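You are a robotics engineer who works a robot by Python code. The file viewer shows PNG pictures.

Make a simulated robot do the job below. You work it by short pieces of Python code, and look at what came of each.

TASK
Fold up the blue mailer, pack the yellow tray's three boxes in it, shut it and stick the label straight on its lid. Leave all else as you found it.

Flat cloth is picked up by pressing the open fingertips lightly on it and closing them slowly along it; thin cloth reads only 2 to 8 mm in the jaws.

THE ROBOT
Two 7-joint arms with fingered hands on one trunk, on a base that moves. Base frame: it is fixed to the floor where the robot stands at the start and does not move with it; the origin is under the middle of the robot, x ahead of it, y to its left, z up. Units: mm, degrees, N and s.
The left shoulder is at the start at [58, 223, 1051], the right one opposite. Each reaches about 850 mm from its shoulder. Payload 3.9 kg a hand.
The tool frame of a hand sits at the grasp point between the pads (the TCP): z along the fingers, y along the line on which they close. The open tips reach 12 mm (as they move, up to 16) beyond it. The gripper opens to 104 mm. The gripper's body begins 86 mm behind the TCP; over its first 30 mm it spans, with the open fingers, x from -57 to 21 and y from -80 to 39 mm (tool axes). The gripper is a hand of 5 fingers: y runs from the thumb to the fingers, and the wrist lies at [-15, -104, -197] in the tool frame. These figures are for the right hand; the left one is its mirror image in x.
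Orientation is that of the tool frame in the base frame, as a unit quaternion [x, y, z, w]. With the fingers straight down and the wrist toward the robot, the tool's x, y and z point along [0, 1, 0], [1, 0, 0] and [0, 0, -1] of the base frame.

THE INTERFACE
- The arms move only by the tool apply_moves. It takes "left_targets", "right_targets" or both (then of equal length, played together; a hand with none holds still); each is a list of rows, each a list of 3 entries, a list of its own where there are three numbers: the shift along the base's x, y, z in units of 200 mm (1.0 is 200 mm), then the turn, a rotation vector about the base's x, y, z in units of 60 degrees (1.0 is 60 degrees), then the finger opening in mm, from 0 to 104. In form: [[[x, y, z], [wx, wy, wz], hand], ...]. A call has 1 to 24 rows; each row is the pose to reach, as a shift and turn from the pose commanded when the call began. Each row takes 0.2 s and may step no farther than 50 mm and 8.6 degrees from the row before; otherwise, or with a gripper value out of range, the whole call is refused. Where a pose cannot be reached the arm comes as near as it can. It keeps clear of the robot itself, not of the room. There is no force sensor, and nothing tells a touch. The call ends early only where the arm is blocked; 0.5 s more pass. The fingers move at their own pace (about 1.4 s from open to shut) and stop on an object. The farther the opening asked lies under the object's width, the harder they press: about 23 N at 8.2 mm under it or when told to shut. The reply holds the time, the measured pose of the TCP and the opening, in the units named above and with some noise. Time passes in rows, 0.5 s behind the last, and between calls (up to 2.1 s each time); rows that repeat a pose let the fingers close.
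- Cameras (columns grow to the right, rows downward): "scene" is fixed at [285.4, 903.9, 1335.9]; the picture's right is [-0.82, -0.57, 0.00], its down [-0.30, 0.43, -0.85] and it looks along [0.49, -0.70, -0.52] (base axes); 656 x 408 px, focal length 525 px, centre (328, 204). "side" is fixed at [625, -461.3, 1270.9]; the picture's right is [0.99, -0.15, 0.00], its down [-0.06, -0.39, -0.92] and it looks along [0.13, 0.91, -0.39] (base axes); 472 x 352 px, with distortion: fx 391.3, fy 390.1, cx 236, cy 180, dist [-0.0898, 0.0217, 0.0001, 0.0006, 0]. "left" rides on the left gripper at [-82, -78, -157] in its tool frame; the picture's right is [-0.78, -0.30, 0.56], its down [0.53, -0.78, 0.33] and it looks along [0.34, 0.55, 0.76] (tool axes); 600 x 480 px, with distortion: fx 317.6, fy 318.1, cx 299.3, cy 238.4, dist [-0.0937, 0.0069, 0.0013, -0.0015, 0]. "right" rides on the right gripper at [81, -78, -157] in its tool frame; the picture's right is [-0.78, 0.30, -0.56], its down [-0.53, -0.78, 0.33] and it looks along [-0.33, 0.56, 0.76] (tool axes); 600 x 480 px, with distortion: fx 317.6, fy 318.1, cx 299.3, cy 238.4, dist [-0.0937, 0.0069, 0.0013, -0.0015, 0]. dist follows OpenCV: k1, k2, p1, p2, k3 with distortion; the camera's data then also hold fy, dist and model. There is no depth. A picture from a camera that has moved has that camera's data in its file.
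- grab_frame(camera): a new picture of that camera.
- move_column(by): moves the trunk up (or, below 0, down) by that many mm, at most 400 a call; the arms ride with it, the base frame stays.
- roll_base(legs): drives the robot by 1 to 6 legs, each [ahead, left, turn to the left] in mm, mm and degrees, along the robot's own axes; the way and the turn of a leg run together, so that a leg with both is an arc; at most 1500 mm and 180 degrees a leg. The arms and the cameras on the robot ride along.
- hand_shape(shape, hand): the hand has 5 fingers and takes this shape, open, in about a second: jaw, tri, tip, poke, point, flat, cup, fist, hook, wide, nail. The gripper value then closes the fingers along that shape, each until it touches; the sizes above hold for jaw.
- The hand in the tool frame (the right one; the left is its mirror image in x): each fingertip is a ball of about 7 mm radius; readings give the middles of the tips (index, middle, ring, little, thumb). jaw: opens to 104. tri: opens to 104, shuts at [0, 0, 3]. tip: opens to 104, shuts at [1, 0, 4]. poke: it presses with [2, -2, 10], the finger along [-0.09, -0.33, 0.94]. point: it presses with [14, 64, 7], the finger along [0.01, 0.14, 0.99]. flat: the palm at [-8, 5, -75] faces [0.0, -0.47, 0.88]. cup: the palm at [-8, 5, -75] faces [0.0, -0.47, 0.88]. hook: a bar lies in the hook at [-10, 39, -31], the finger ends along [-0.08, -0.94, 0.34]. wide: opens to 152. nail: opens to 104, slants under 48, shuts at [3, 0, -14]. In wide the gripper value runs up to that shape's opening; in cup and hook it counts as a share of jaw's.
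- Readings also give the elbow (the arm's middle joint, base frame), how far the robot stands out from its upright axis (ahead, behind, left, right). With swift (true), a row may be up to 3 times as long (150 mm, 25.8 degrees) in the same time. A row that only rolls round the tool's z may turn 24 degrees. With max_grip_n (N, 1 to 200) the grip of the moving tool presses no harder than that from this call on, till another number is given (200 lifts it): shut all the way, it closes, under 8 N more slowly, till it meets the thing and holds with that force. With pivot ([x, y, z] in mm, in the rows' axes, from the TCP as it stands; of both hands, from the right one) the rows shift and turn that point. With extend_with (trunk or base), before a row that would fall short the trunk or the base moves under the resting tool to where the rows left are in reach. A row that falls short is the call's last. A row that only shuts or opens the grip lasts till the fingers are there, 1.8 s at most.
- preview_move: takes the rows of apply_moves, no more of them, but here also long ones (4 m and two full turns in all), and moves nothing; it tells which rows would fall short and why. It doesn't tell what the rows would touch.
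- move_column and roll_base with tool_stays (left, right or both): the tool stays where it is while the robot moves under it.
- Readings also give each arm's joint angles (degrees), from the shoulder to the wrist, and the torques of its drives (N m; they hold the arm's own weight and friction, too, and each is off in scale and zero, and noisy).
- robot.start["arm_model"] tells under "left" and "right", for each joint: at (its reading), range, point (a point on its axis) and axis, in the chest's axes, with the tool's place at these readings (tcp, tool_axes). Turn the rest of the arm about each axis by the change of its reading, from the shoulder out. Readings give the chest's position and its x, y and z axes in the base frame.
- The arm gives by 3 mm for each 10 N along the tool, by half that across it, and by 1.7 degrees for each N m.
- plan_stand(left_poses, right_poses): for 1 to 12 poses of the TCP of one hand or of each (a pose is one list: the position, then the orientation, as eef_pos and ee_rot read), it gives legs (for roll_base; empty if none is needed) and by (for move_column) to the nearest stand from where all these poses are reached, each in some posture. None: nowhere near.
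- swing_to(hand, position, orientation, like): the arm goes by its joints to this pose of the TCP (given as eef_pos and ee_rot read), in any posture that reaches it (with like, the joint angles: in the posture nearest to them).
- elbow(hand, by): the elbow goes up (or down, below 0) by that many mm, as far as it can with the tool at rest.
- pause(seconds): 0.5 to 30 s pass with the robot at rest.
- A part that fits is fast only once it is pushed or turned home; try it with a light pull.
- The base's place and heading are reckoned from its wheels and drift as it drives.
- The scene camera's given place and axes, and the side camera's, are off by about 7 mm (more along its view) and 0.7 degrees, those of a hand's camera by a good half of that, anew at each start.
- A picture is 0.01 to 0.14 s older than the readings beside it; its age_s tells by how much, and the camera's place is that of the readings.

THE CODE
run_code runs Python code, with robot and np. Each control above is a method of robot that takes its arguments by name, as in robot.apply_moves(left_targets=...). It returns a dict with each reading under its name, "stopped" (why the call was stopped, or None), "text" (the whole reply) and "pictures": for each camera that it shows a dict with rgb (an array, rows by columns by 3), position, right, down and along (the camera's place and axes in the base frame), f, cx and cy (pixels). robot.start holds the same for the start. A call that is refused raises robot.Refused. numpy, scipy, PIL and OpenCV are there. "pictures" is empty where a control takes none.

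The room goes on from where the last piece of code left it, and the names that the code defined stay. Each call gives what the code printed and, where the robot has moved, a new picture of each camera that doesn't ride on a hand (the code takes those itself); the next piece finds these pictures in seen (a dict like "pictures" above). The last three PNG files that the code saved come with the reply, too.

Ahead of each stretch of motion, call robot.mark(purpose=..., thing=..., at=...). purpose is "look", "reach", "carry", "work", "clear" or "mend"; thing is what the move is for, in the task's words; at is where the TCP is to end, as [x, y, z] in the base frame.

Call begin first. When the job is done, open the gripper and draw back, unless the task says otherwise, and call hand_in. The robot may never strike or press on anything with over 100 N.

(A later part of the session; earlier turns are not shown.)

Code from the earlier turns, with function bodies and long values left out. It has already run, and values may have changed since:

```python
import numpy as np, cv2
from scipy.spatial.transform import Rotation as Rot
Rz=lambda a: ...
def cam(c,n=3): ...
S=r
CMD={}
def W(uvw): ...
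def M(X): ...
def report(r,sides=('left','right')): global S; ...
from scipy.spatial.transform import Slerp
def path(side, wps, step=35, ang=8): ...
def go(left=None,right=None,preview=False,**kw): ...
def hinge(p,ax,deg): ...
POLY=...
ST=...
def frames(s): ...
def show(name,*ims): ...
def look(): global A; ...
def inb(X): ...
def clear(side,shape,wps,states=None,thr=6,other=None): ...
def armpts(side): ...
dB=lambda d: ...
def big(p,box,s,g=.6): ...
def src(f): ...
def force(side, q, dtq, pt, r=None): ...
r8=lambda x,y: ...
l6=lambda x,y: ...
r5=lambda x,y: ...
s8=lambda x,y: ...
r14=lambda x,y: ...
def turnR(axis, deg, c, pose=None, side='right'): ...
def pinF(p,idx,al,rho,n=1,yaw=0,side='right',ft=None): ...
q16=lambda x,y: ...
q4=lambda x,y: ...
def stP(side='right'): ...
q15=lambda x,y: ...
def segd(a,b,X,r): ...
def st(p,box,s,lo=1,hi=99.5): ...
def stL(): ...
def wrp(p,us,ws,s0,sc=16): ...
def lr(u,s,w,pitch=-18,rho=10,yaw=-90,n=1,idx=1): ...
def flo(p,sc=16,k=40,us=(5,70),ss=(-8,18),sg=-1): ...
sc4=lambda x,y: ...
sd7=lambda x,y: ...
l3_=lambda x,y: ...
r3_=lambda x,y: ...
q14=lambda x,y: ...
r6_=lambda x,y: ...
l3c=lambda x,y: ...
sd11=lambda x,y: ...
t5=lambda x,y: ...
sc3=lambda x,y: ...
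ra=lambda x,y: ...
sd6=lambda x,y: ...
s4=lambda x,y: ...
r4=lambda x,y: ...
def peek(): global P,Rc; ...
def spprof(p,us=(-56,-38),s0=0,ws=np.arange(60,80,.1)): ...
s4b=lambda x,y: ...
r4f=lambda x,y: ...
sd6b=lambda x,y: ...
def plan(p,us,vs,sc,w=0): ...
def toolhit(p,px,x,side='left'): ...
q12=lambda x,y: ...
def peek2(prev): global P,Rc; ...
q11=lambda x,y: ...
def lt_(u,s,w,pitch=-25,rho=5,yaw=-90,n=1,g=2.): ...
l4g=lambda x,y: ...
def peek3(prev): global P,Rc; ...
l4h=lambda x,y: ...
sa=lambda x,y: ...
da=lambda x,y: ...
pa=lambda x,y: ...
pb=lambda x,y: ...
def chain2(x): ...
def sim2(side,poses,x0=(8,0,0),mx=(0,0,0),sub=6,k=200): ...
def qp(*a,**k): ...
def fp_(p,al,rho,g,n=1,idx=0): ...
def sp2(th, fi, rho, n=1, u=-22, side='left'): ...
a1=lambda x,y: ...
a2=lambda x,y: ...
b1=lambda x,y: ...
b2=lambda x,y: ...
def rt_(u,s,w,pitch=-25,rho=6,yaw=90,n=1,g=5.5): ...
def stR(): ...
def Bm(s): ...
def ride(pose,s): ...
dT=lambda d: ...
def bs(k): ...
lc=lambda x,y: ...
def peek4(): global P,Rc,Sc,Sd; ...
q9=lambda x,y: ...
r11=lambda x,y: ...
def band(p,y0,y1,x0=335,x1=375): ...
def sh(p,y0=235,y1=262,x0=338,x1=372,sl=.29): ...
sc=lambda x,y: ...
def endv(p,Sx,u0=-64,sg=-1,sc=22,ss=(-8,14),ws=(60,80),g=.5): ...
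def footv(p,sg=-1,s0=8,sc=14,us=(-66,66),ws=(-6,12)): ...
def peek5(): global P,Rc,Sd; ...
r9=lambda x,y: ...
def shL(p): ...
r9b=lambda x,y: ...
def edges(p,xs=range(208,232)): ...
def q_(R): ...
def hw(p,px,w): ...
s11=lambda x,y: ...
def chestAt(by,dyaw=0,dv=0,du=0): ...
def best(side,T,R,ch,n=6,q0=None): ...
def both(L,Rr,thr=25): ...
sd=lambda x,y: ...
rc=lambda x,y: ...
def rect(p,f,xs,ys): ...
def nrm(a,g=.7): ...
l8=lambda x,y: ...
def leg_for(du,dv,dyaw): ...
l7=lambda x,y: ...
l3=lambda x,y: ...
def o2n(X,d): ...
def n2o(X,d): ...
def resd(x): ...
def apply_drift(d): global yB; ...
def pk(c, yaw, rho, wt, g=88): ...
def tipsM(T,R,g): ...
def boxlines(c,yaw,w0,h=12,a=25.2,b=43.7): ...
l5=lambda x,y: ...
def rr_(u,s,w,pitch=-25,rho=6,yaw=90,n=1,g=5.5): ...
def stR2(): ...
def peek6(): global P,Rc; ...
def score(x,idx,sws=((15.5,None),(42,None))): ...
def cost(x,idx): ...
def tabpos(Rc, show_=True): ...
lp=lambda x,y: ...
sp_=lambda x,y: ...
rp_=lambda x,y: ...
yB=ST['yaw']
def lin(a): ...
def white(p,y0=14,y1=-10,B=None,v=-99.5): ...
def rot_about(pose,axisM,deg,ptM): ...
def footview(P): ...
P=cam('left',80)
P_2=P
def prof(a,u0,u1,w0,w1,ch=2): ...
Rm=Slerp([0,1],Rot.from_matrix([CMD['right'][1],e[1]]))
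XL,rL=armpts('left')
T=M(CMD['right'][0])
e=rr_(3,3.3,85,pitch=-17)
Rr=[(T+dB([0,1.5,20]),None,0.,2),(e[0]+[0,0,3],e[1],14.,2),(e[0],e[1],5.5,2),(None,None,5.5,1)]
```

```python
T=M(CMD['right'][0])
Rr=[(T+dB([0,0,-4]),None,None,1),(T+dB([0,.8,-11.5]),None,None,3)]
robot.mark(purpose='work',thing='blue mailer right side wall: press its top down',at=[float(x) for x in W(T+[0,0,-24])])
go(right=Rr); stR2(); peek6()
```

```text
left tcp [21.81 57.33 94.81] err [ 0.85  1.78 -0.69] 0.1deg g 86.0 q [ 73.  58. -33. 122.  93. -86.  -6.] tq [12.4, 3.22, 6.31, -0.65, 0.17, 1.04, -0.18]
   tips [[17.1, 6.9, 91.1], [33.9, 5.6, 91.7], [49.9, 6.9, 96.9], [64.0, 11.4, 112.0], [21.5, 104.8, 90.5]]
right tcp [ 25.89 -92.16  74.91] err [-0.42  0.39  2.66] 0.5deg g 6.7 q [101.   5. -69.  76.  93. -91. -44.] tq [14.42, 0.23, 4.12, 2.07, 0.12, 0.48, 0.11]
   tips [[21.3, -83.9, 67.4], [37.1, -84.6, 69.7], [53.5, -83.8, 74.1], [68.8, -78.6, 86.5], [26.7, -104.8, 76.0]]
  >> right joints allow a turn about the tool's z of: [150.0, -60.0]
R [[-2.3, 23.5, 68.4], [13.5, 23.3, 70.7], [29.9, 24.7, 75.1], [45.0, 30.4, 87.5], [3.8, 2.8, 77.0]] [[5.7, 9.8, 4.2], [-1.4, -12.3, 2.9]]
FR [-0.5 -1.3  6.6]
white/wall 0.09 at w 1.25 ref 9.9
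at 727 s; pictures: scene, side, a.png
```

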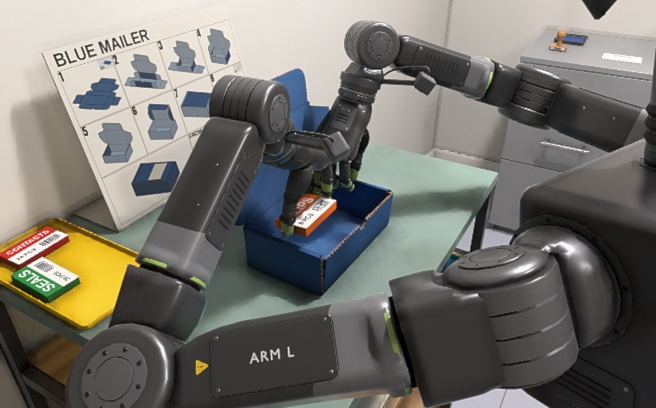

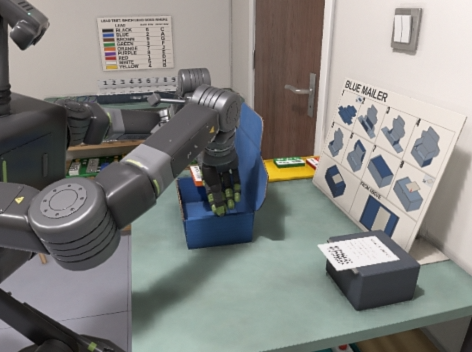

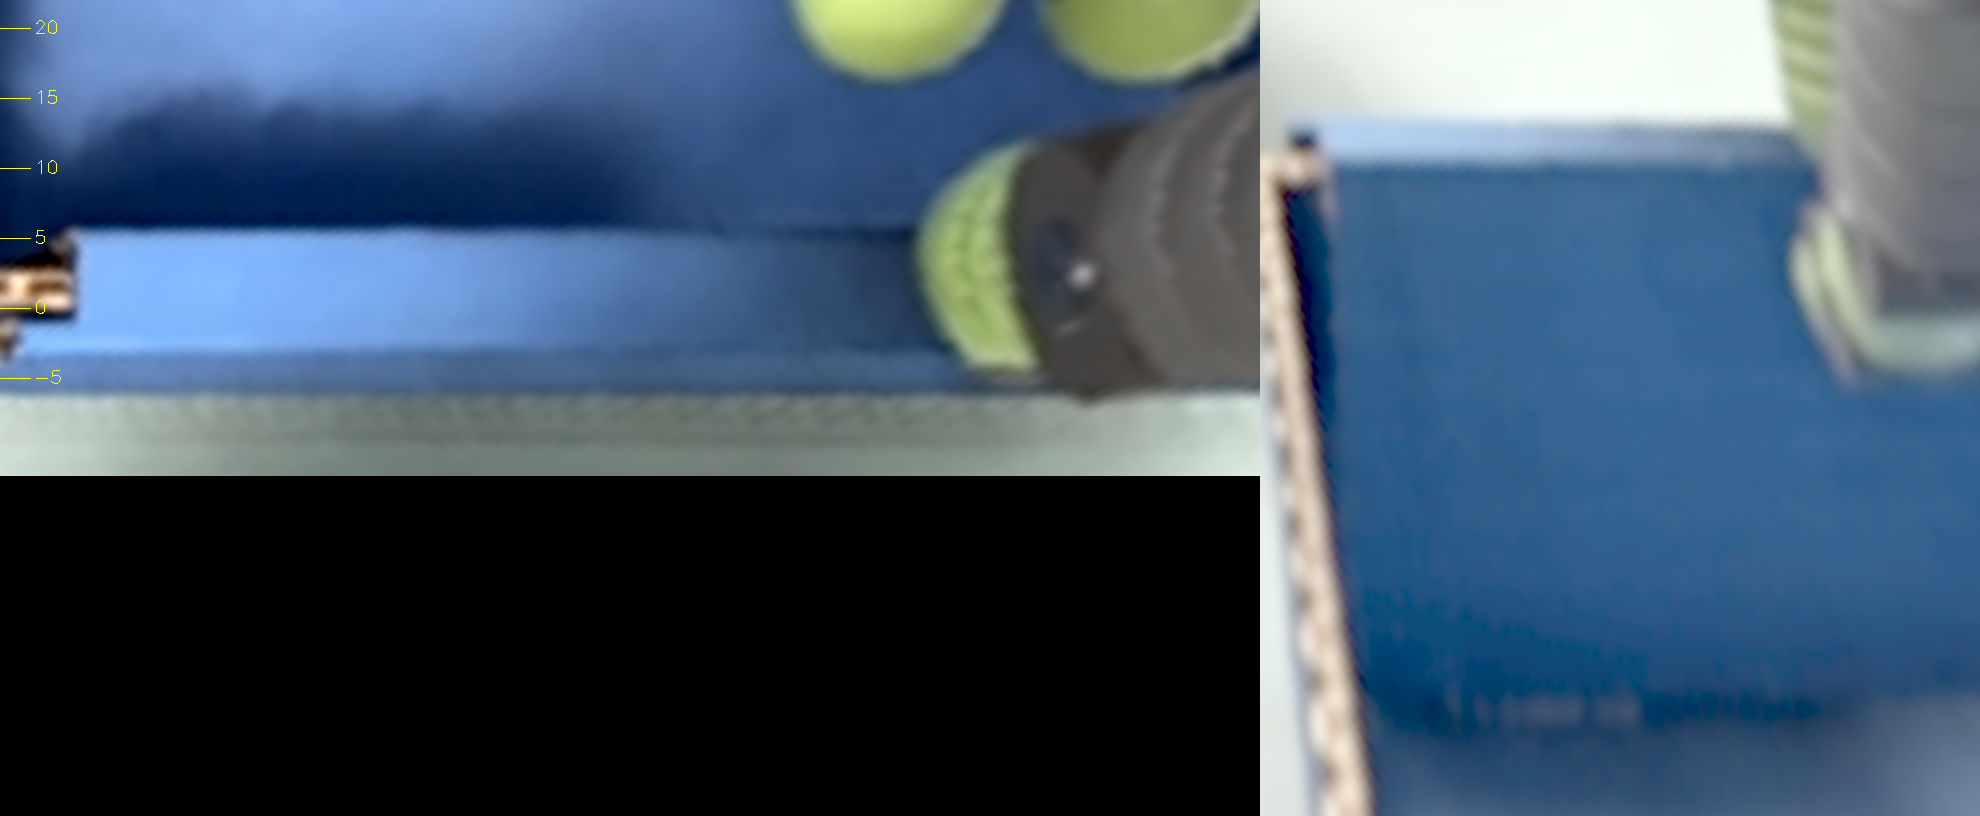

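```python
T=M(CMD['right'][0])
go(right=[(T+dB([.5,1.3,-10]),None,None,4)]); stR2(); peek6()
def band(P):
    ys=np.arange(82,62,-.1); a=rect(P,lambda x,y:np.c_[x,np.full_like(x,-99.5),y],np.arange(-55,-25,.5),ys)
    r=a[...,0].mean(1); b=a[...,2].mean(1); d1=-np.gradient(r); i=d1.argmax(); j=i+20+(-np.gradient(b))[i+20:].argmax()
    c=lambda d,k:(ys[k-8:k+9]*np.clip(d[k-8:k+9],0,None)).sum()/np.clip(d[k-8:k+9],0,None).sum()
    print('band',round(c(d1,i),2),round(c(-np.gradient(b),j),2),round(c(d1,i)-c(-np.gradient(b),j),2))
band(P); band(P_2)
```

```text
left tcp [20.56 55.63 94.71] err [-0.39  0.08 -0.79] 0.1deg g 86.1 q [ 72.  58. -33. 122.  93. -86.  -7.] tq [12.64, 3.51, 6.43, -0.22, 0.18, 1.03, -0.16]
   tips [[15.9, 5.2, 91.0], [32.7, 3.9, 91.6], [48.6, 5.2, 96.9], [62.7, 9.7, 112.0], [20.2, 103.1, 90.4]]
right tcp [ 25.86 -89.05  73.91] err [-1.    2.22 11.66] 0.9deg g 5.7 q [101.   4. -69.  76.  92. -91. -44.] tq [5.88, 0.5, -1.42, 0.94, -0.12, 0.21, 0.07]
   tips [[21.3, -80.8, 66.3], [37.1, -81.6, 68.7], [53.5, -80.8, 73.2], [68.7, -75.6, 85.7], [26.1, -103.6, 74.4]]
  >> right joints allow a turn about the tool's z of: [150.0, -60.0]
R [[-2.4, 26.6, 67.3], [13.5, 26.3, 69.7], [29.8, 27.7, 74.2], [44.8, 33.5, 86.7], [3.2, 3.9, 75.4]] [[5.7, 9.8, 4.2], [-0.9, -14.0, 4.0]]
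FR [-1.8 -1.6 25.5]
white/wall 0.01 at w 0.25 ref 9.6
band 73.7 68.46 5.25
band 75.99 71.3 4.68
at 728 s; pictures: scene, side, a.png
```

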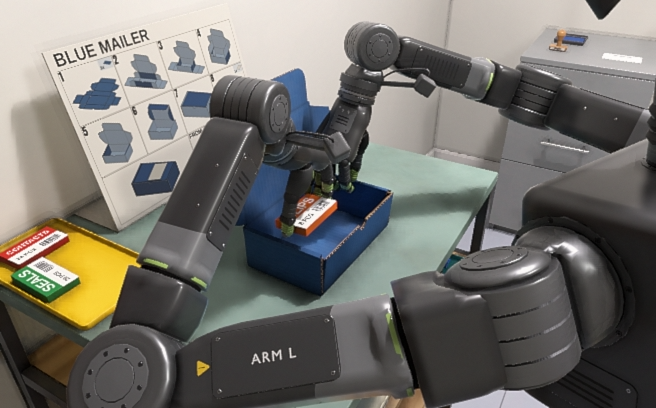

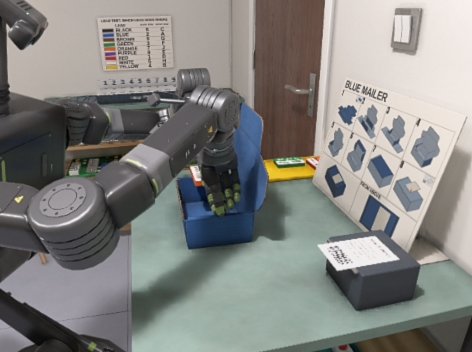

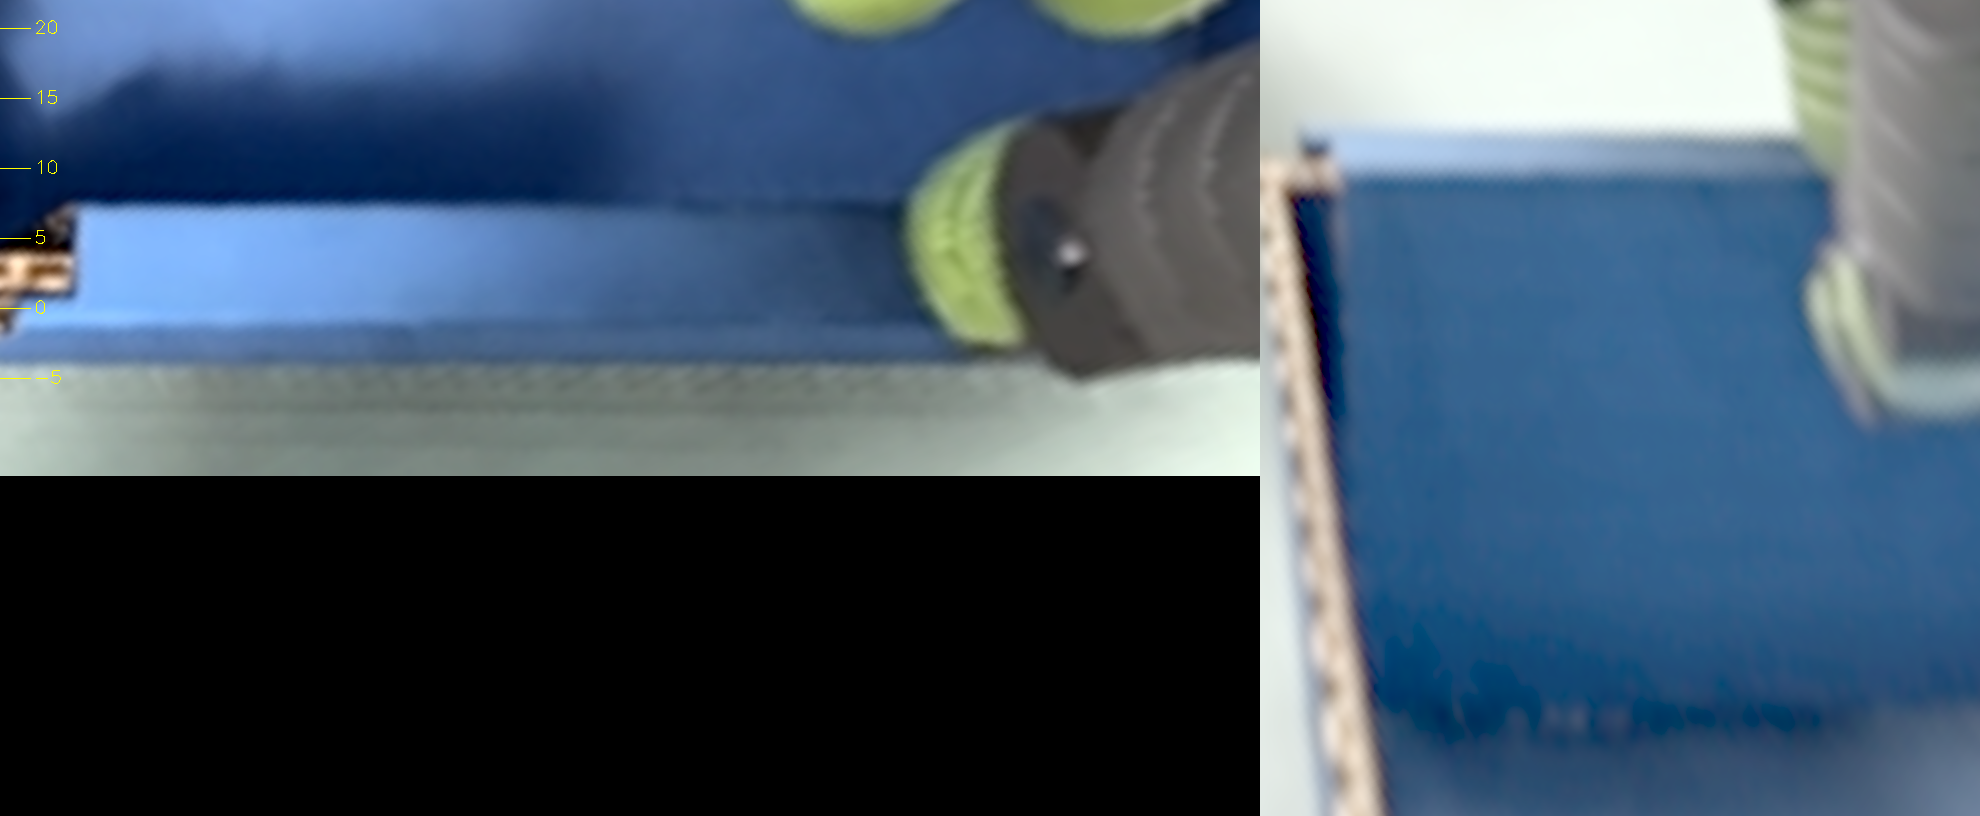

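```python
stR2(); peek6(); band(P)
look()
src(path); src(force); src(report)
```

```text
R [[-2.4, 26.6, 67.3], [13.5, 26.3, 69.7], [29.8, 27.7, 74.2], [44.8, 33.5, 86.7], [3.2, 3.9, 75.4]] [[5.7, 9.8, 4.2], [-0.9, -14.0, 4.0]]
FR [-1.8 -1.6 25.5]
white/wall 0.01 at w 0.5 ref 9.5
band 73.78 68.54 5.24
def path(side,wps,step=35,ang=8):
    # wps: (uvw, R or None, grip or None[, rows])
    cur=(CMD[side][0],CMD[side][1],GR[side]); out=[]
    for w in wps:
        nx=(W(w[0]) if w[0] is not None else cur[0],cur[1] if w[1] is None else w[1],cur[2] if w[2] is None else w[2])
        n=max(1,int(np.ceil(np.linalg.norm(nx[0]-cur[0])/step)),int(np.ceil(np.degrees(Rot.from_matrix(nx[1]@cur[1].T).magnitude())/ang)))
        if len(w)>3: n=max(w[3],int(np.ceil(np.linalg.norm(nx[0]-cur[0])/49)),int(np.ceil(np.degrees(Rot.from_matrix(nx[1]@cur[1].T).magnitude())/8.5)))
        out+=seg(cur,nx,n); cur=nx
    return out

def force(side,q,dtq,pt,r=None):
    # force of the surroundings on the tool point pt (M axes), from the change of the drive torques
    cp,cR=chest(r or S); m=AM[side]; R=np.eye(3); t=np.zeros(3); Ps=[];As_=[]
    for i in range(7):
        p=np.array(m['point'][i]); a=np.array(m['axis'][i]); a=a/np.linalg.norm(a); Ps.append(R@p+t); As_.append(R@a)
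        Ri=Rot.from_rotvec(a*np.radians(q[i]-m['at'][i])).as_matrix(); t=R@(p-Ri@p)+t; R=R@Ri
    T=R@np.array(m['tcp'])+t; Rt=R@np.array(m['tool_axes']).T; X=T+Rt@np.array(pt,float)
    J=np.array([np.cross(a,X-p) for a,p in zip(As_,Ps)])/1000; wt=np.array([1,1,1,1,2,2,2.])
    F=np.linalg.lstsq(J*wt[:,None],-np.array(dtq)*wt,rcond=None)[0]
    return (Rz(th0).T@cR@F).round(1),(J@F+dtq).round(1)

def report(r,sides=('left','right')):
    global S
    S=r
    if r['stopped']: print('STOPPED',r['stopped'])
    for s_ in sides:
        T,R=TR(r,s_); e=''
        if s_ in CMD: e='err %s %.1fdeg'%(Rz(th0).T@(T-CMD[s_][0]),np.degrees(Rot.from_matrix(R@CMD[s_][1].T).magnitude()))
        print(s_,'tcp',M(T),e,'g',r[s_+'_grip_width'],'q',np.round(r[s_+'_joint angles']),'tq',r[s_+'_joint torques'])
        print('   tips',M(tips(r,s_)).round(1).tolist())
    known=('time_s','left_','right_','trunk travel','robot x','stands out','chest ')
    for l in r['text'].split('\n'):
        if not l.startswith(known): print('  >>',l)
at 728 s; pictures: a.png, b.png
```

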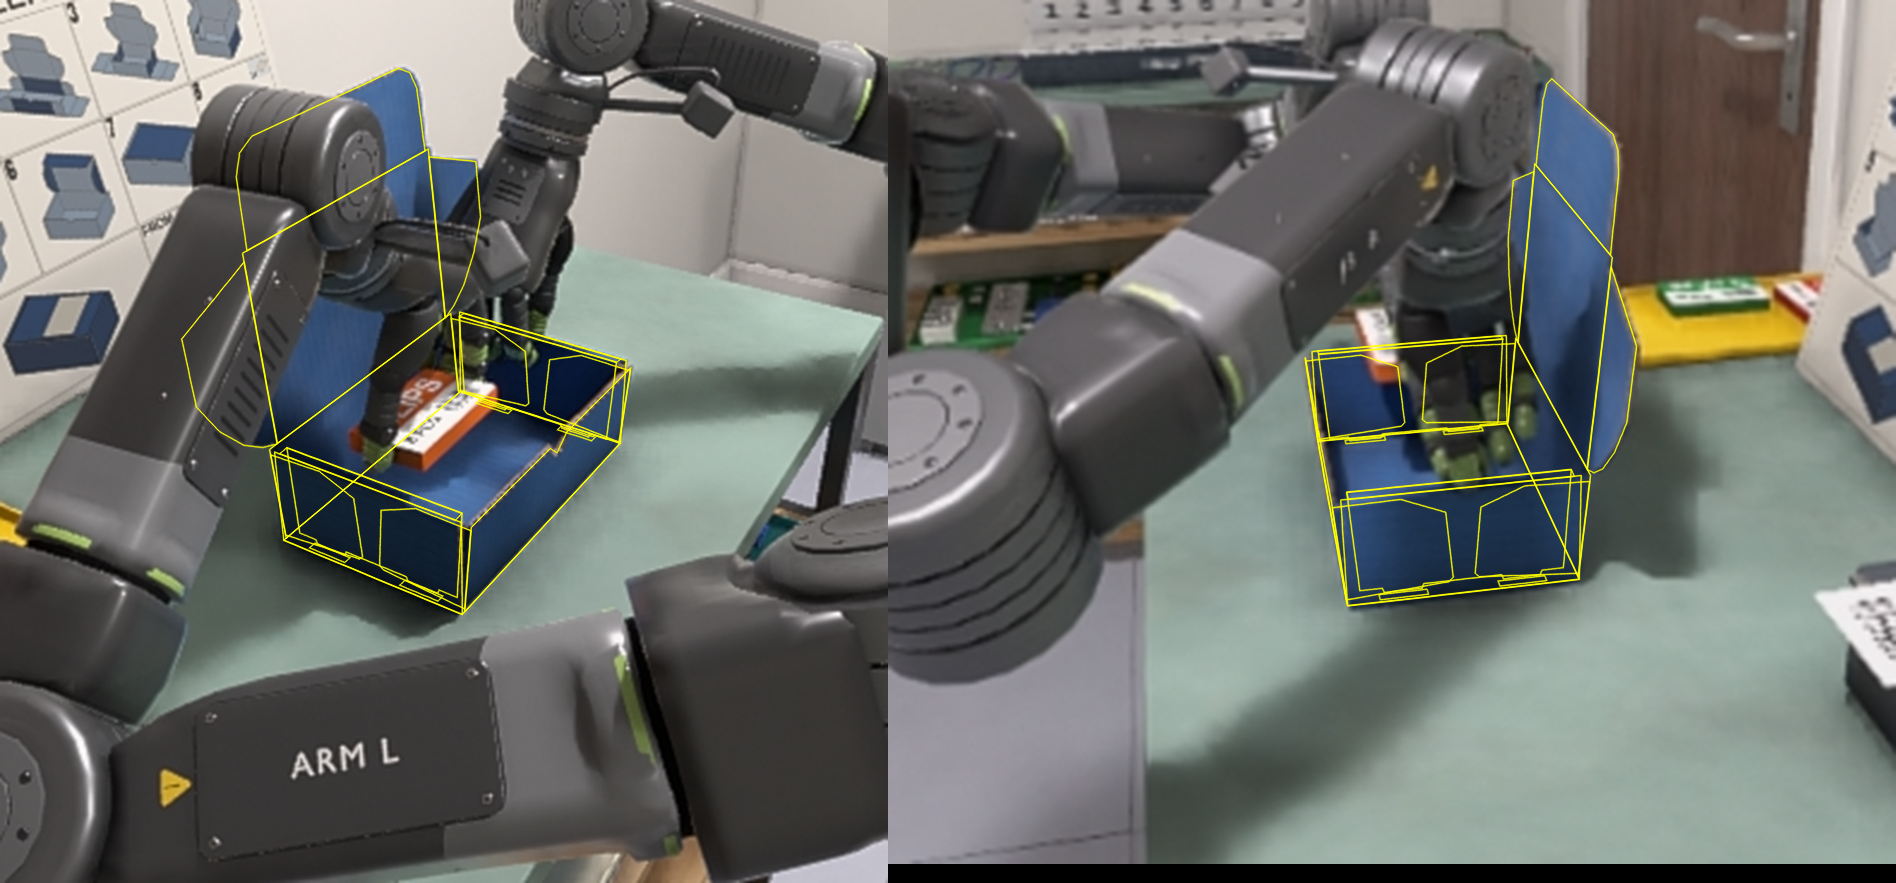

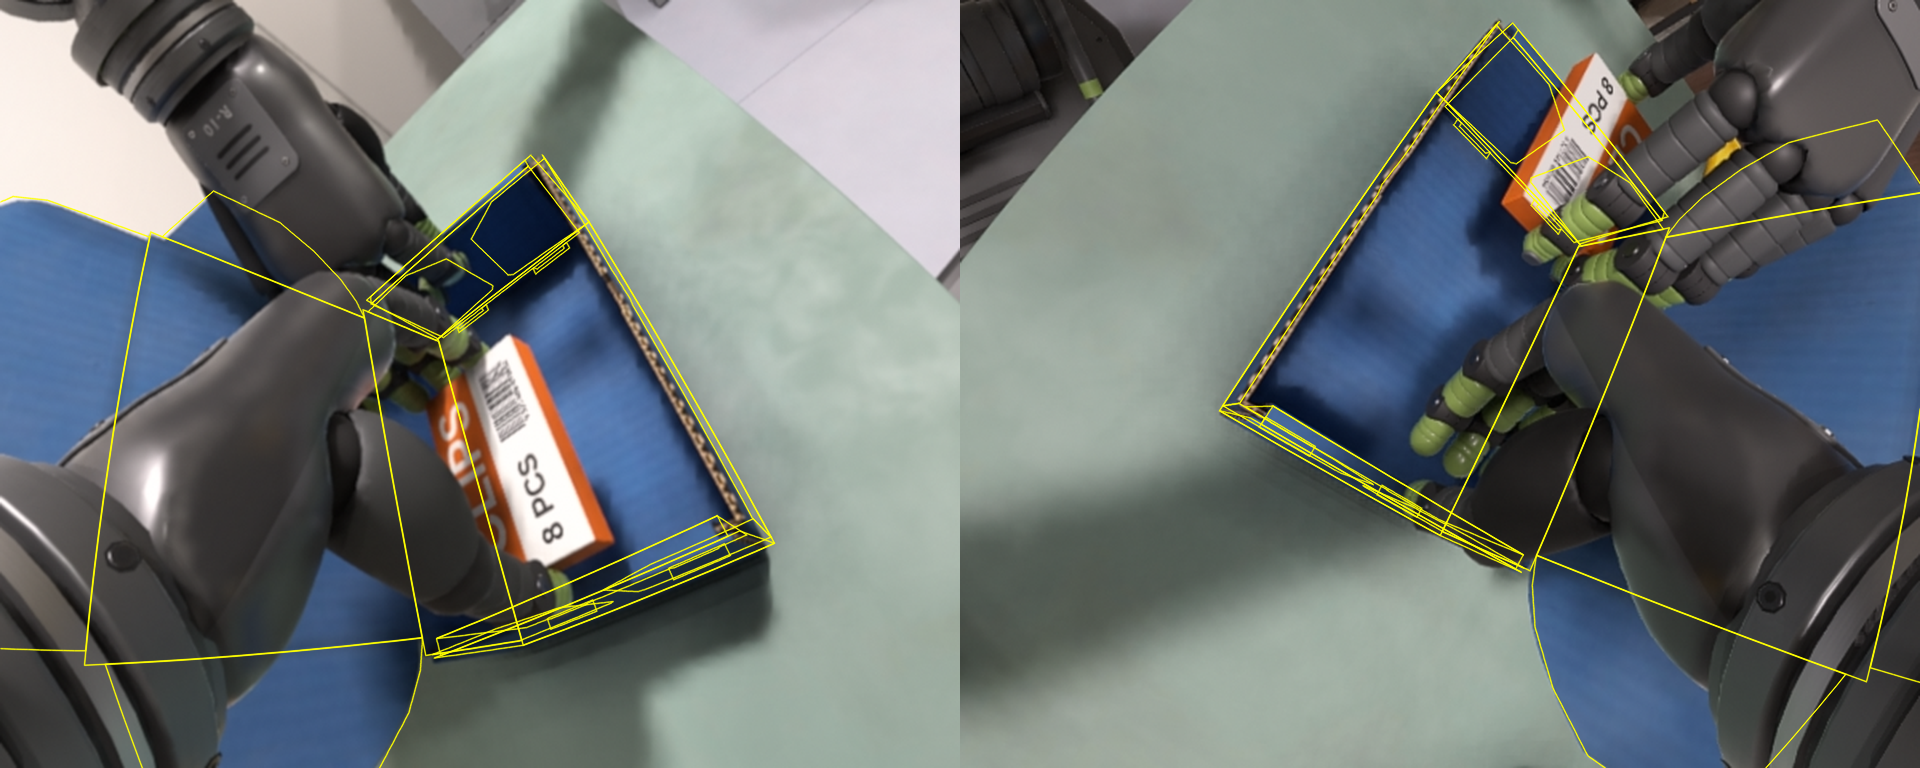

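```python
T=M(CMD['right'][0]); print(T)
dv=Rz(np.radians(yB))@np.array([0,1.,0])
T1=T+0.6*dv+[0,0,-6]
robot.mark(purpose='work',thing='blue mailer, right side wall',at=W(T1).tolist())
r=go(right=[(T1,None,None,2)])
stR2(); peek6(); band(P)
```

```text
[ 26.85 -91.26  62.25]
left tcp [19.22 56.45 93.41] err [-1.73  0.9  -2.09] 0.2deg g 86.1 q [ 72.  58. -33. 122.  93. -86.  -7.] tq [12.26, 4.61, 6.4, -0.35, 0.26, 1.08, -0.2]
   tips [[14.5, 6.0, 89.8], [31.4, 4.7, 90.4], [47.3, 6.0, 95.7], [61.4, 10.5, 110.7], [18.9, 103.9, 89.0]]
right tcp [ 25.07 -87.67  73.31] err [-1.8   2.99 17.06] 1.5deg g 5.0 q [101.   4. -69.  76.  92. -91. -44.] tq [0.62, -0.55, -4.82, 0.42, 0.09, 0.16, 0.12]
   tips [[20.6, -79.5, 65.6], [36.4, -80.2, 68.1], [52.7, -79.3, 72.8], [67.8, -74.0, 85.3], [25.7, -103.4, 74.5]]
  >> right joints allow a turn about the tool's z of: [140.0, -60.0]
R [[-3.2, 27.8, 66.6], [12.6, 27.7, 69.1], [28.9, 29.1, 73.8], [43.8, 35.0, 86.3], [2.8, 4.2, 75.5]] [[5.7, 9.8, 4.2], [-1.4, -15.2, 3.9]]
FR [-2.1 -3.5 37.1]
white/wall 0.16 at w 0.75 ref 10.2
band 73.91 68.89 5.02
at 729 s; pictures: scene, side, a.png
```

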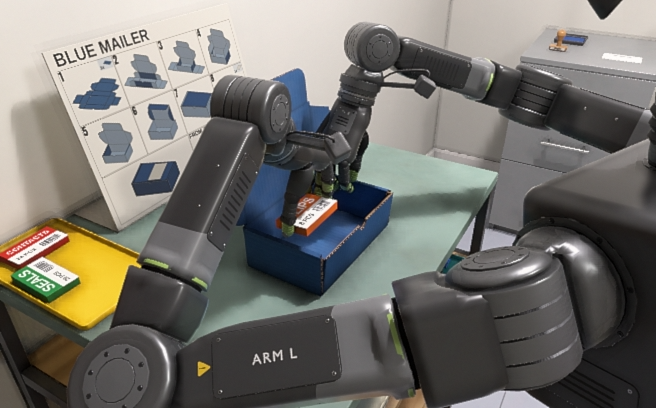

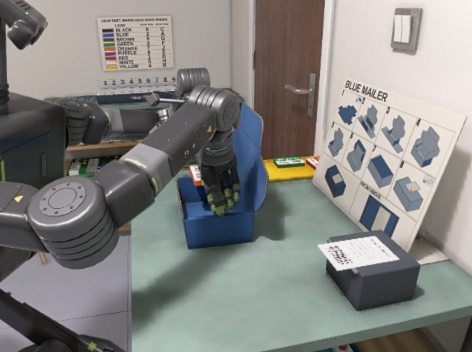

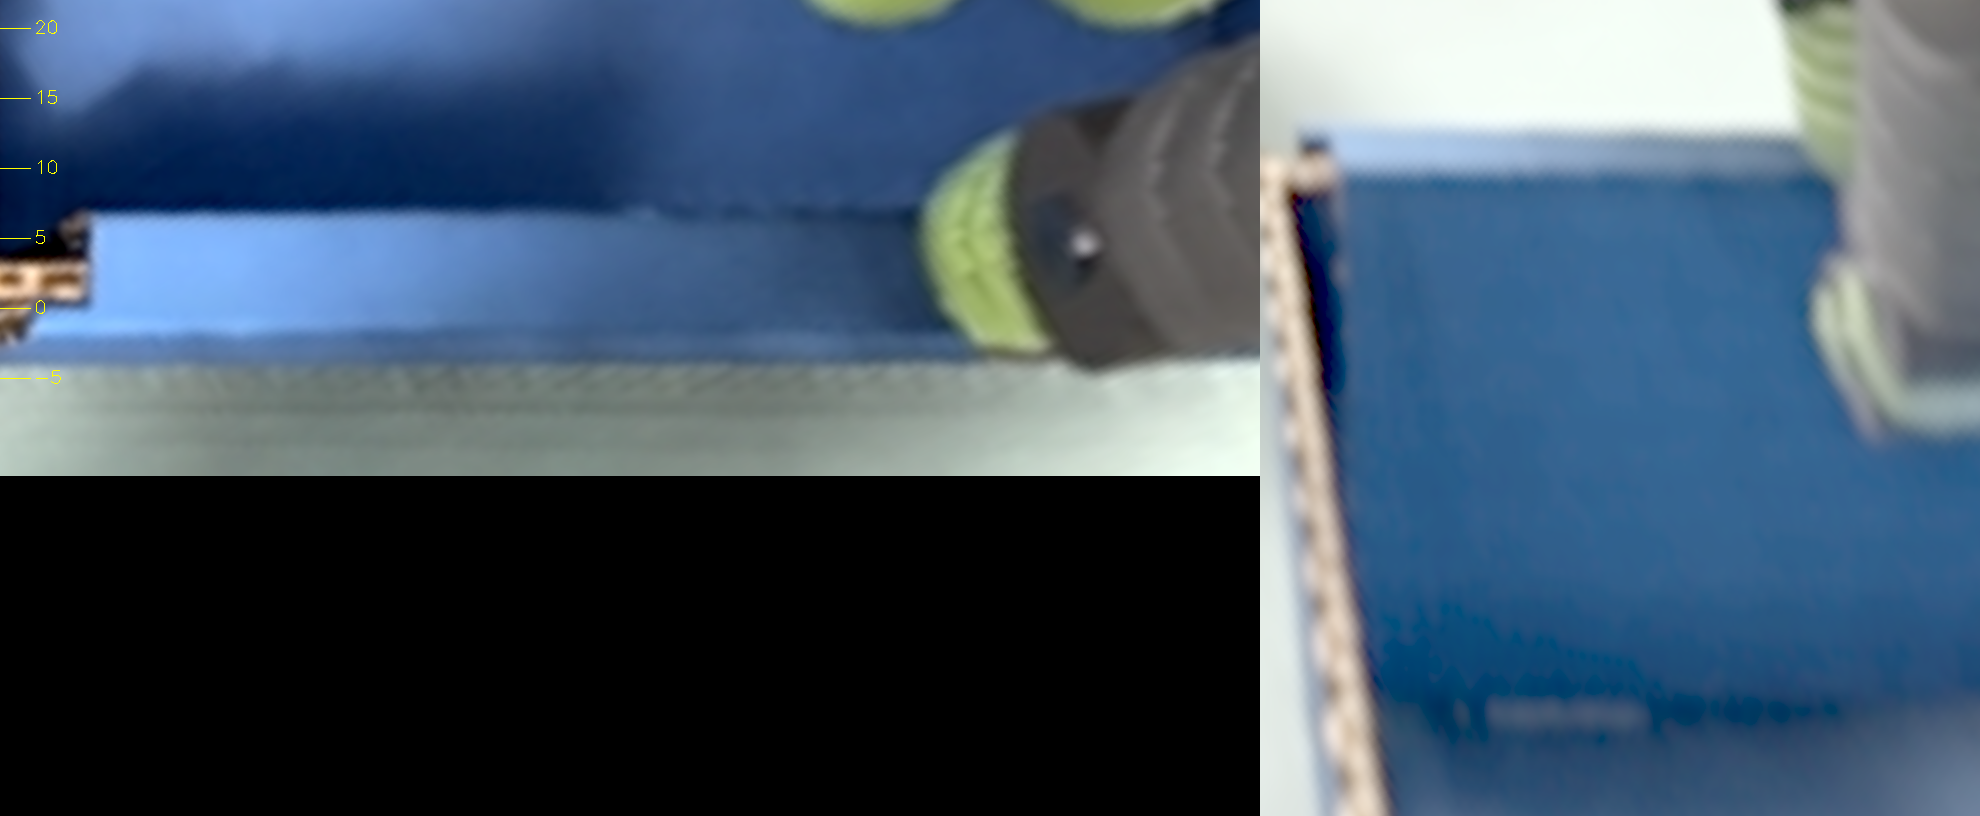

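```python
n=0
for k,v in list(globals().items()):
    if isinstance(v,dict) and 'text' in v and isinstance(v['text'],str):
        n+=1
        if 'click' in v['text'].lower(): print(k,[l for l in v['text'].split('\n') if 'click' in l.lower()])
print(n)
print(S['text'])
print([k for k in S.keys()])
```

```text
2
time_s: 729.0
left_eef_pos: [680.7, 381.4, 915.9]
left_ee_rot: [0.998, 0.049, 0.036, 0.006]
left_grip_width: 86.1
left_shape: wide
left_fingertips: [[-5.6, 50.3, 4.0], [11.2, 51.8, 4.6], [27.5, 50.8, 0.5], [42.7, 46.7, -13.6], [0.0, -47.5, 3.7]]
left_joint angles: [72.4, 58.2, -33.0, 122.1, 93.2, -86.2, -6.8]
left_joint torques: [12.26, 4.61, 6.4, -0.35, 0.26, 1.08, -0.2]
left_elbow: [605.7, 730.7, 944.2]
right_eef_pos: [698.8, 238.3, 895.8]
right_ee_rot: [-0.014, 0.986, -0.156, 0.063]
right_grip_width: 5.0
right_shape: jaw
right_fingertips: [[5.7, 9.8, 4.2], [-10.3, 9.5, 3.7], [-27.0, 10.1, 0.7], [-43.3, 12.4, -11.3], [-1.4, -15.2, 3.9]]
right_joint angles: [100.7, 4.0, -69.4, 75.7, 91.6, -91.1, -44.0]
right_joint torques: [0.62, -0.55, -4.82, 0.42, 0.09, 0.16, 0.12]
right_elbow: [488.5, -3.4, 1019.1]
right joints allow a turn about the tool's z of: [140.0, -60.0]
trunk travel left (down, up): [-146.0, 245.0]
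robot x, y, heading: [203.1, 353.1, -21.9]
stands out: [560.0, 434.0, 577.0, 298.0]
chest position: [229.0, 347.3, 1025.5]
chest axes: [[0.9071, -0.3654, -0.209], [0.3735, 0.9276, -0.0008], [0.1941, -0.0773, 0.9779]]
['stopped', 'text', 'time_s', 'left_eef_pos', 'left_ee_rot', 'left_grip_width', 'left_shape', 'left_fingertips', 'left_joint angles', 'left_joint torques', 'left_elbow', 'right_eef_pos', 'right_ee_rot', 'right_grip_width', 'right_shape', 'right_fingertips', 'right_joint angles', 'right_joint torques', 'right_elbow', "right joints allow a turn about the tool's z of", 'trunk travel left (down, up)', 'robot x, y, heading', 'stands out', 'chest position', 'chest axes', 'pictures']
at 729 s; pictures: none, as the robot has not moved
```

```python
P=cam('left',40); Rc=cam('right',40)
for nm,p,v in (('R wall/left cam',P,-101.),('L wall/right cam',Rc,98.)):
    c=inb(M(p['position'])[None])[0]; print(nm,c.round(1),'tan elev',((c[2]-71)/abs(c[1]-v)).round(3),'foot',((c[2])/abs(c[1]-v)).round(3))
a=rect(P,lambda x,y:np.c_[x,np.full_like(x,-101.),y],np.arange(-75,10,1/11),np.arange(86,-12,-1/11))
b=rect(Rc,lambda x,y:np.c_[x,np.full_like(x,98.),y],np.arange(-75,10,1/11),np.arange(86,-12,-1/11))
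show('a.png',nrm(np.clip(a,0,150),.6),nrm(np.clip(b,0,150),.6))
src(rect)
```

```text
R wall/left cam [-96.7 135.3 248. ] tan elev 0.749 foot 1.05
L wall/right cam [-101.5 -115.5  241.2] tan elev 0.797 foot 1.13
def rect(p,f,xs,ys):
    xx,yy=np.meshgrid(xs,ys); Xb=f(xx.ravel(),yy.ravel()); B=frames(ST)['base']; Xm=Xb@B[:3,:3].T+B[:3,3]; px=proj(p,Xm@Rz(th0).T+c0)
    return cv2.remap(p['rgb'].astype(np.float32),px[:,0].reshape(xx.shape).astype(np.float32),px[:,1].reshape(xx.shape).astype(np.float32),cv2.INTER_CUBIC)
at 729 s; pictures: a.png
```

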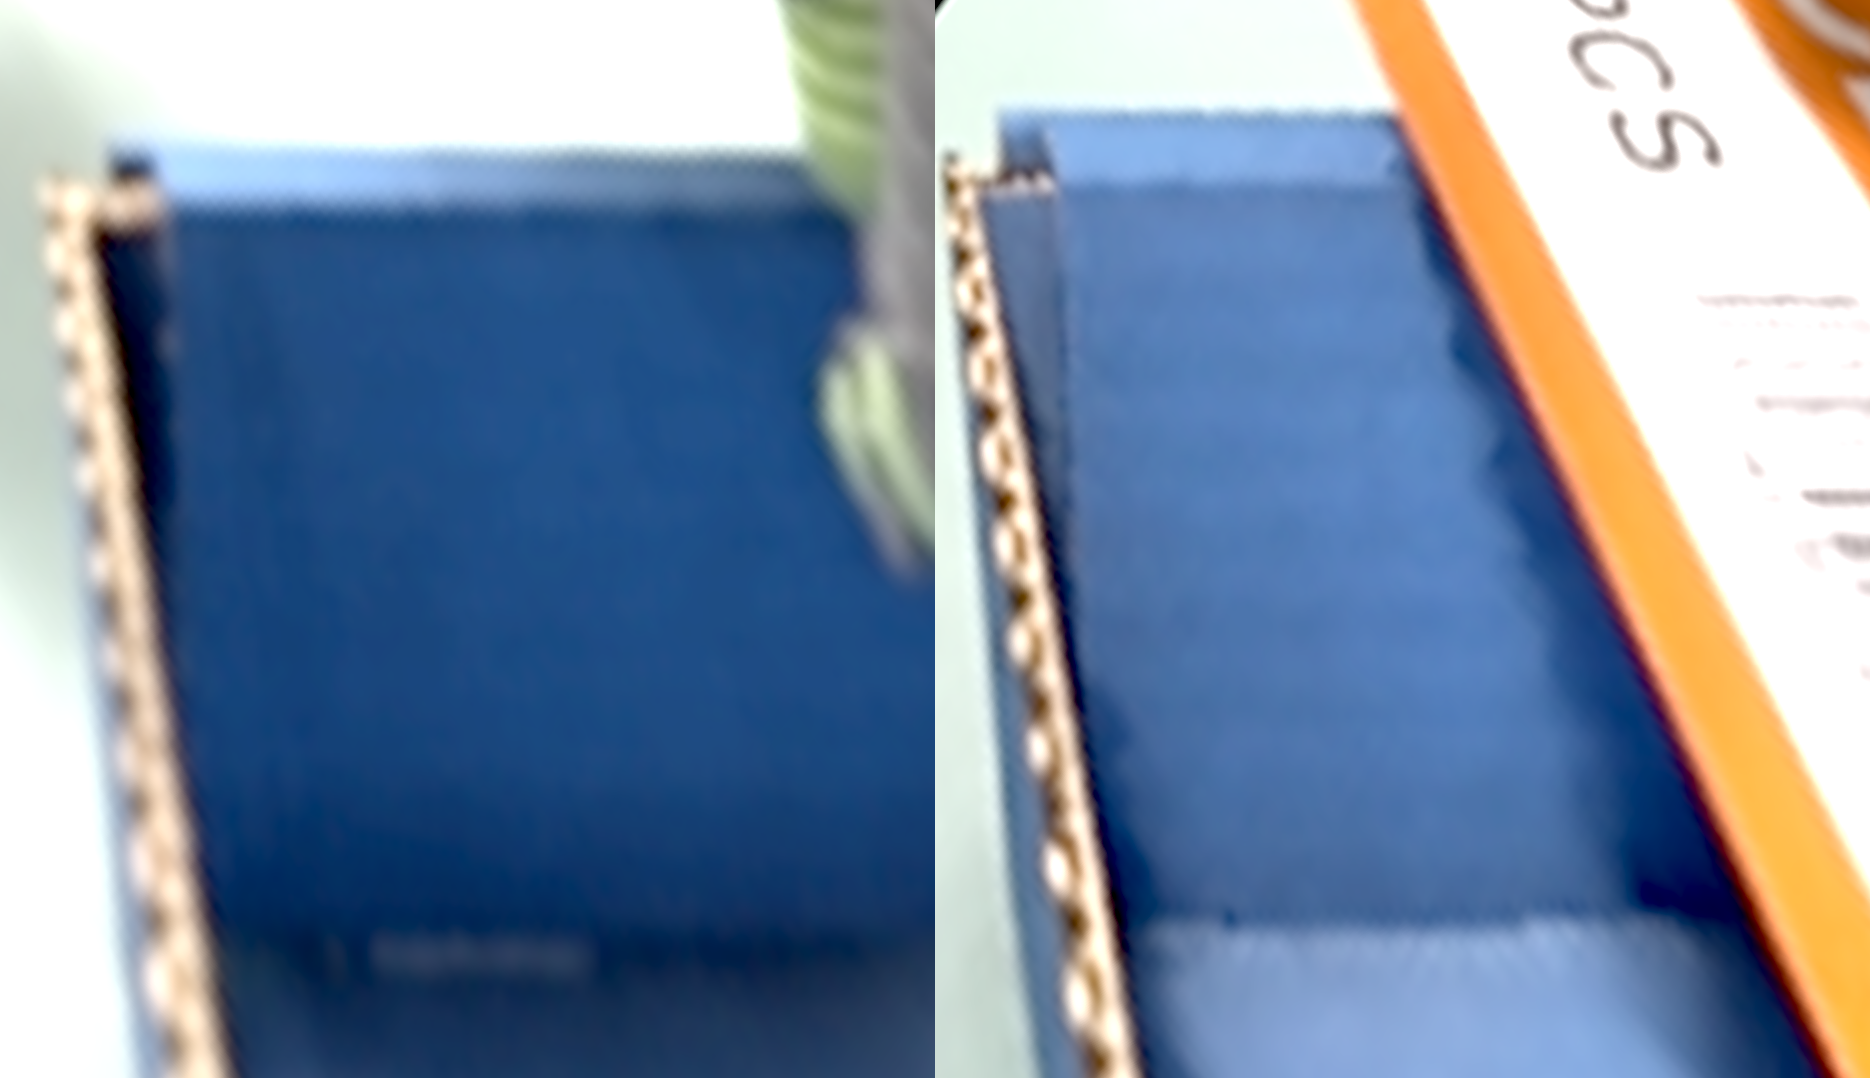

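```python
T=M(CMD['right'][0]); T1=T-1.6*dv
robot.mark(purpose='work',thing='blue mailer, right side wall',at=W(T1).tolist())
r=go(right=[(T1,None,None,1)])
stR2(); peek6(); band(P)
```

```text
left tcp [19.32 56.44 93.71] err [-1.63  0.89 -1.79] 0.2deg g 86.0 q [ 72.  58. -33. 122.  93. -86.  -7.] tq [12.87, 3.64, 6.19, 0.0, 0.15, 1.07, -0.17]
   tips [[14.0, 5.6, 90.0], [31.5, 4.7, 90.7], [47.8, 6.4, 97.0], [61.5, 10.5, 111.0], [19.0, 103.9, 89.3]]
right tcp [ 26.92 -91.85  73.61] err [ 0.1   0.42 17.36] 1.6deg g 5.0 q [101.   4. -69.  76.  92. -91. -44.] tq [0.24, -0.17, -4.94, 1.08, 0.3, 0.31, 0.15]
   tips [[22.4, -83.7, 65.9], [38.2, -84.4, 68.4], [54.5, -83.6, 73.1], [69.7, -78.2, 85.6], [27.2, -104.7, 74.3]]
  >> right joints allow a turn about the tool's z of: [140.0, -60.0]
R [[-1.2, 23.7, 66.9], [14.7, 23.5, 69.4], [30.9, 25.0, 74.1], [45.8, 30.8, 86.6], [4.4, 2.8, 75.3]] [[5.7, 9.8, 4.2], [-0.9, -12.4, 3.5]]
FR [-1.5 -3.8 37.5]
white/wall 0.16 at w 1.0 ref 10.3
band 74.12 69.09 5.02
at 730 s; pictures: scene, side, a.png
```

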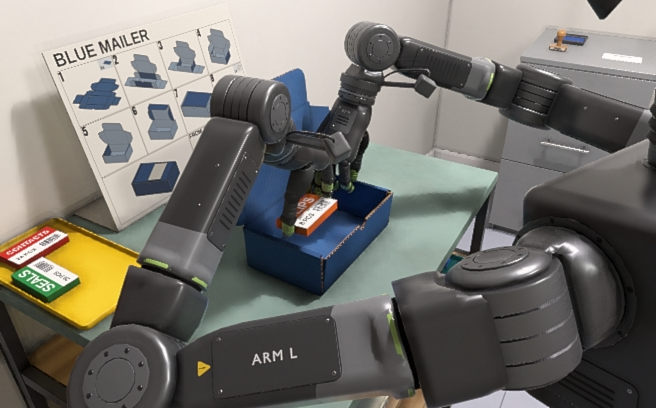

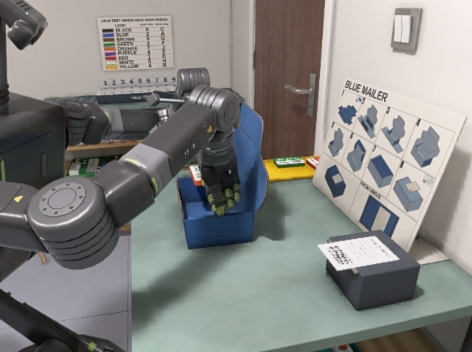

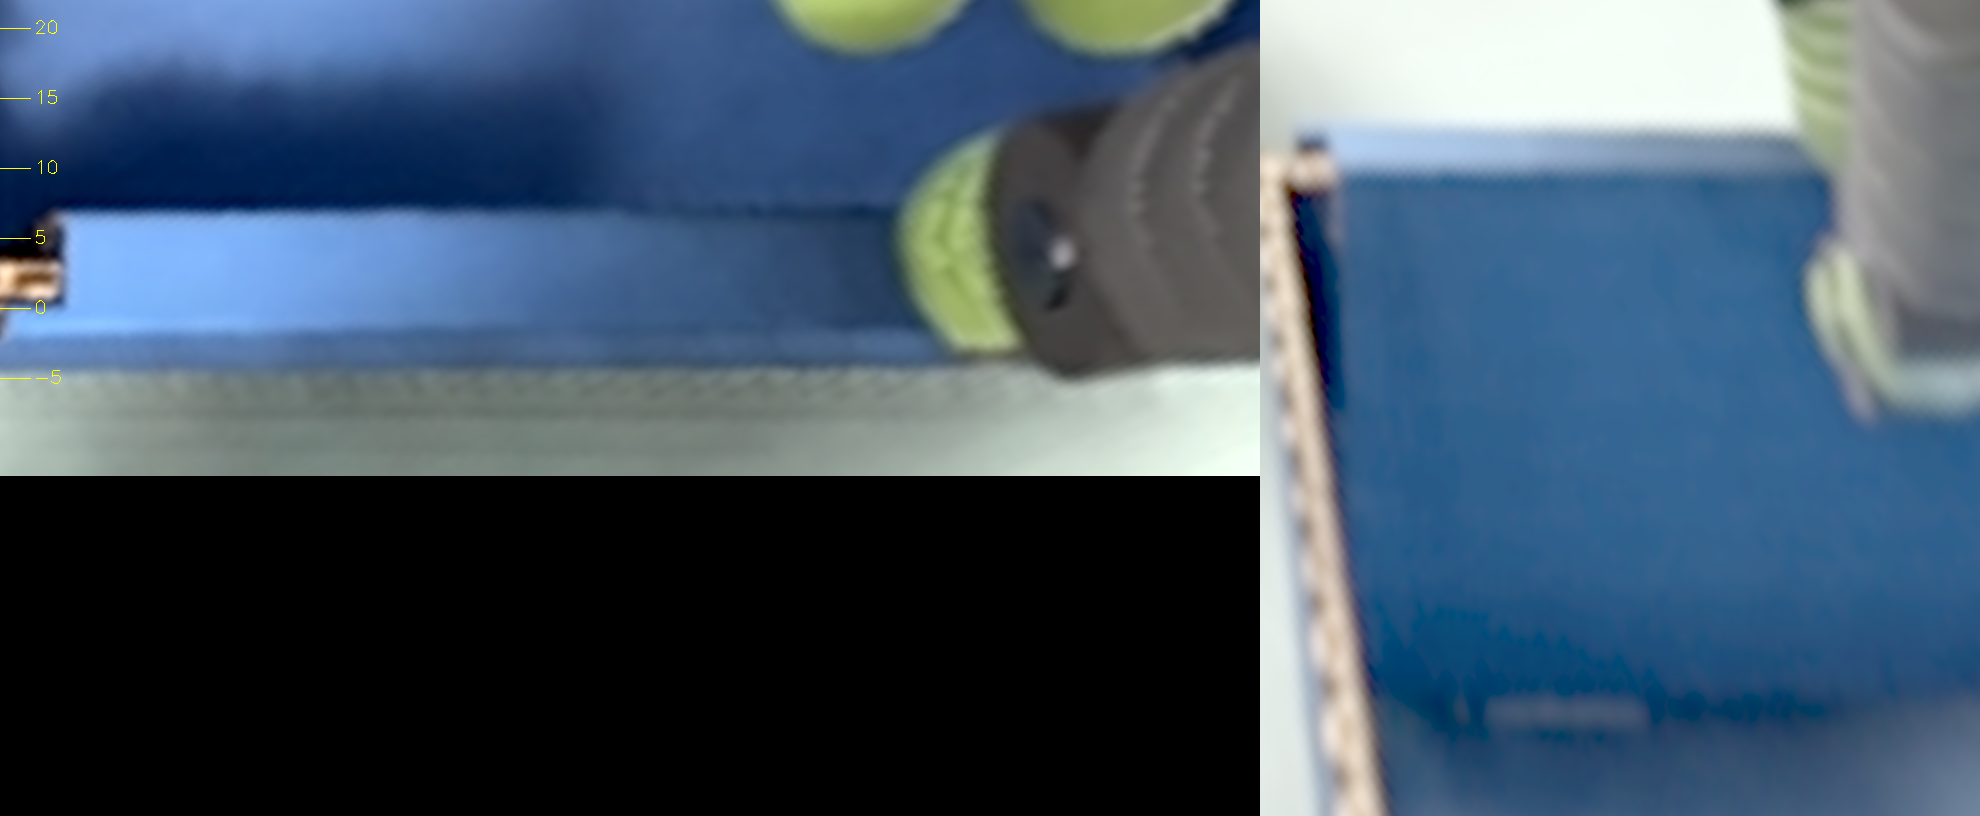

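```python
for k in POLY: 
    if k.endswith('L') and k!='dustL' or 'LF' in k or 'LB' in k: continue
    print(k,POLY[k])
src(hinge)
F=frames(ST)
for e in('earRF','earRB'):
    X=np.array([(F[e]@[a,b,0,1])[:3] for a,b in POLY[e]]); print(e,inb(X).round(1).tolist())
P=cam('left',40); Rc=cam('right',40)
show('a.png',big(Rc,(140,220,260,300),8,.5),big(Rc,(290,0,410,80),8,.5))
show('b.png',big(P,(300,80,400,190),8,.45),big(P,(400,290,500,400),8,.5))
```

```text
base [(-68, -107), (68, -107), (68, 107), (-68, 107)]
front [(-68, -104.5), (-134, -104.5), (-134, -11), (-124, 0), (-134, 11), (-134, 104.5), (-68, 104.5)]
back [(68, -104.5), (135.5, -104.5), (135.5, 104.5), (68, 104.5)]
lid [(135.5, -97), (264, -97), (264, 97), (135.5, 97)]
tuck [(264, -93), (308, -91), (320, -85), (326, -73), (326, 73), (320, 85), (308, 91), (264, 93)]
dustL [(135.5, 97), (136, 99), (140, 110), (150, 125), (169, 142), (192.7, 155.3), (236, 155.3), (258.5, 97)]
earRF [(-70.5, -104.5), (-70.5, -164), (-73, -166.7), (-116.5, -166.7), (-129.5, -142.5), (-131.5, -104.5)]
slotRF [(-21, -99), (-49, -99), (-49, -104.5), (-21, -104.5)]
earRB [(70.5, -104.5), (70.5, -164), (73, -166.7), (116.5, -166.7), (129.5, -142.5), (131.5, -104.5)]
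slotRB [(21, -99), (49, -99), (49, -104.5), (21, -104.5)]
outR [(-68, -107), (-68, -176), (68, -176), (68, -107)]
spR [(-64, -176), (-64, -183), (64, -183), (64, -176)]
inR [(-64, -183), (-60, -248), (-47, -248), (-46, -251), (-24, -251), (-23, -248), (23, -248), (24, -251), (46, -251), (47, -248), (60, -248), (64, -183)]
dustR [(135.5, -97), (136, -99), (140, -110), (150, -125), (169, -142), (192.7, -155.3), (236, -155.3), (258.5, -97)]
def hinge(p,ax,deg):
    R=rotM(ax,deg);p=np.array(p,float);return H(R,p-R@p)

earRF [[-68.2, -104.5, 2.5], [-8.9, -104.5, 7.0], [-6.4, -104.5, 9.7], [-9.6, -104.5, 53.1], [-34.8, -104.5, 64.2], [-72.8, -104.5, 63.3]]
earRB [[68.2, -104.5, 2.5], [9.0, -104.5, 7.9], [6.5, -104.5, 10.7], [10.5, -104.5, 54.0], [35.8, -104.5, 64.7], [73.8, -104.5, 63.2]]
at 730 s; pictures: a.png, b.png
```

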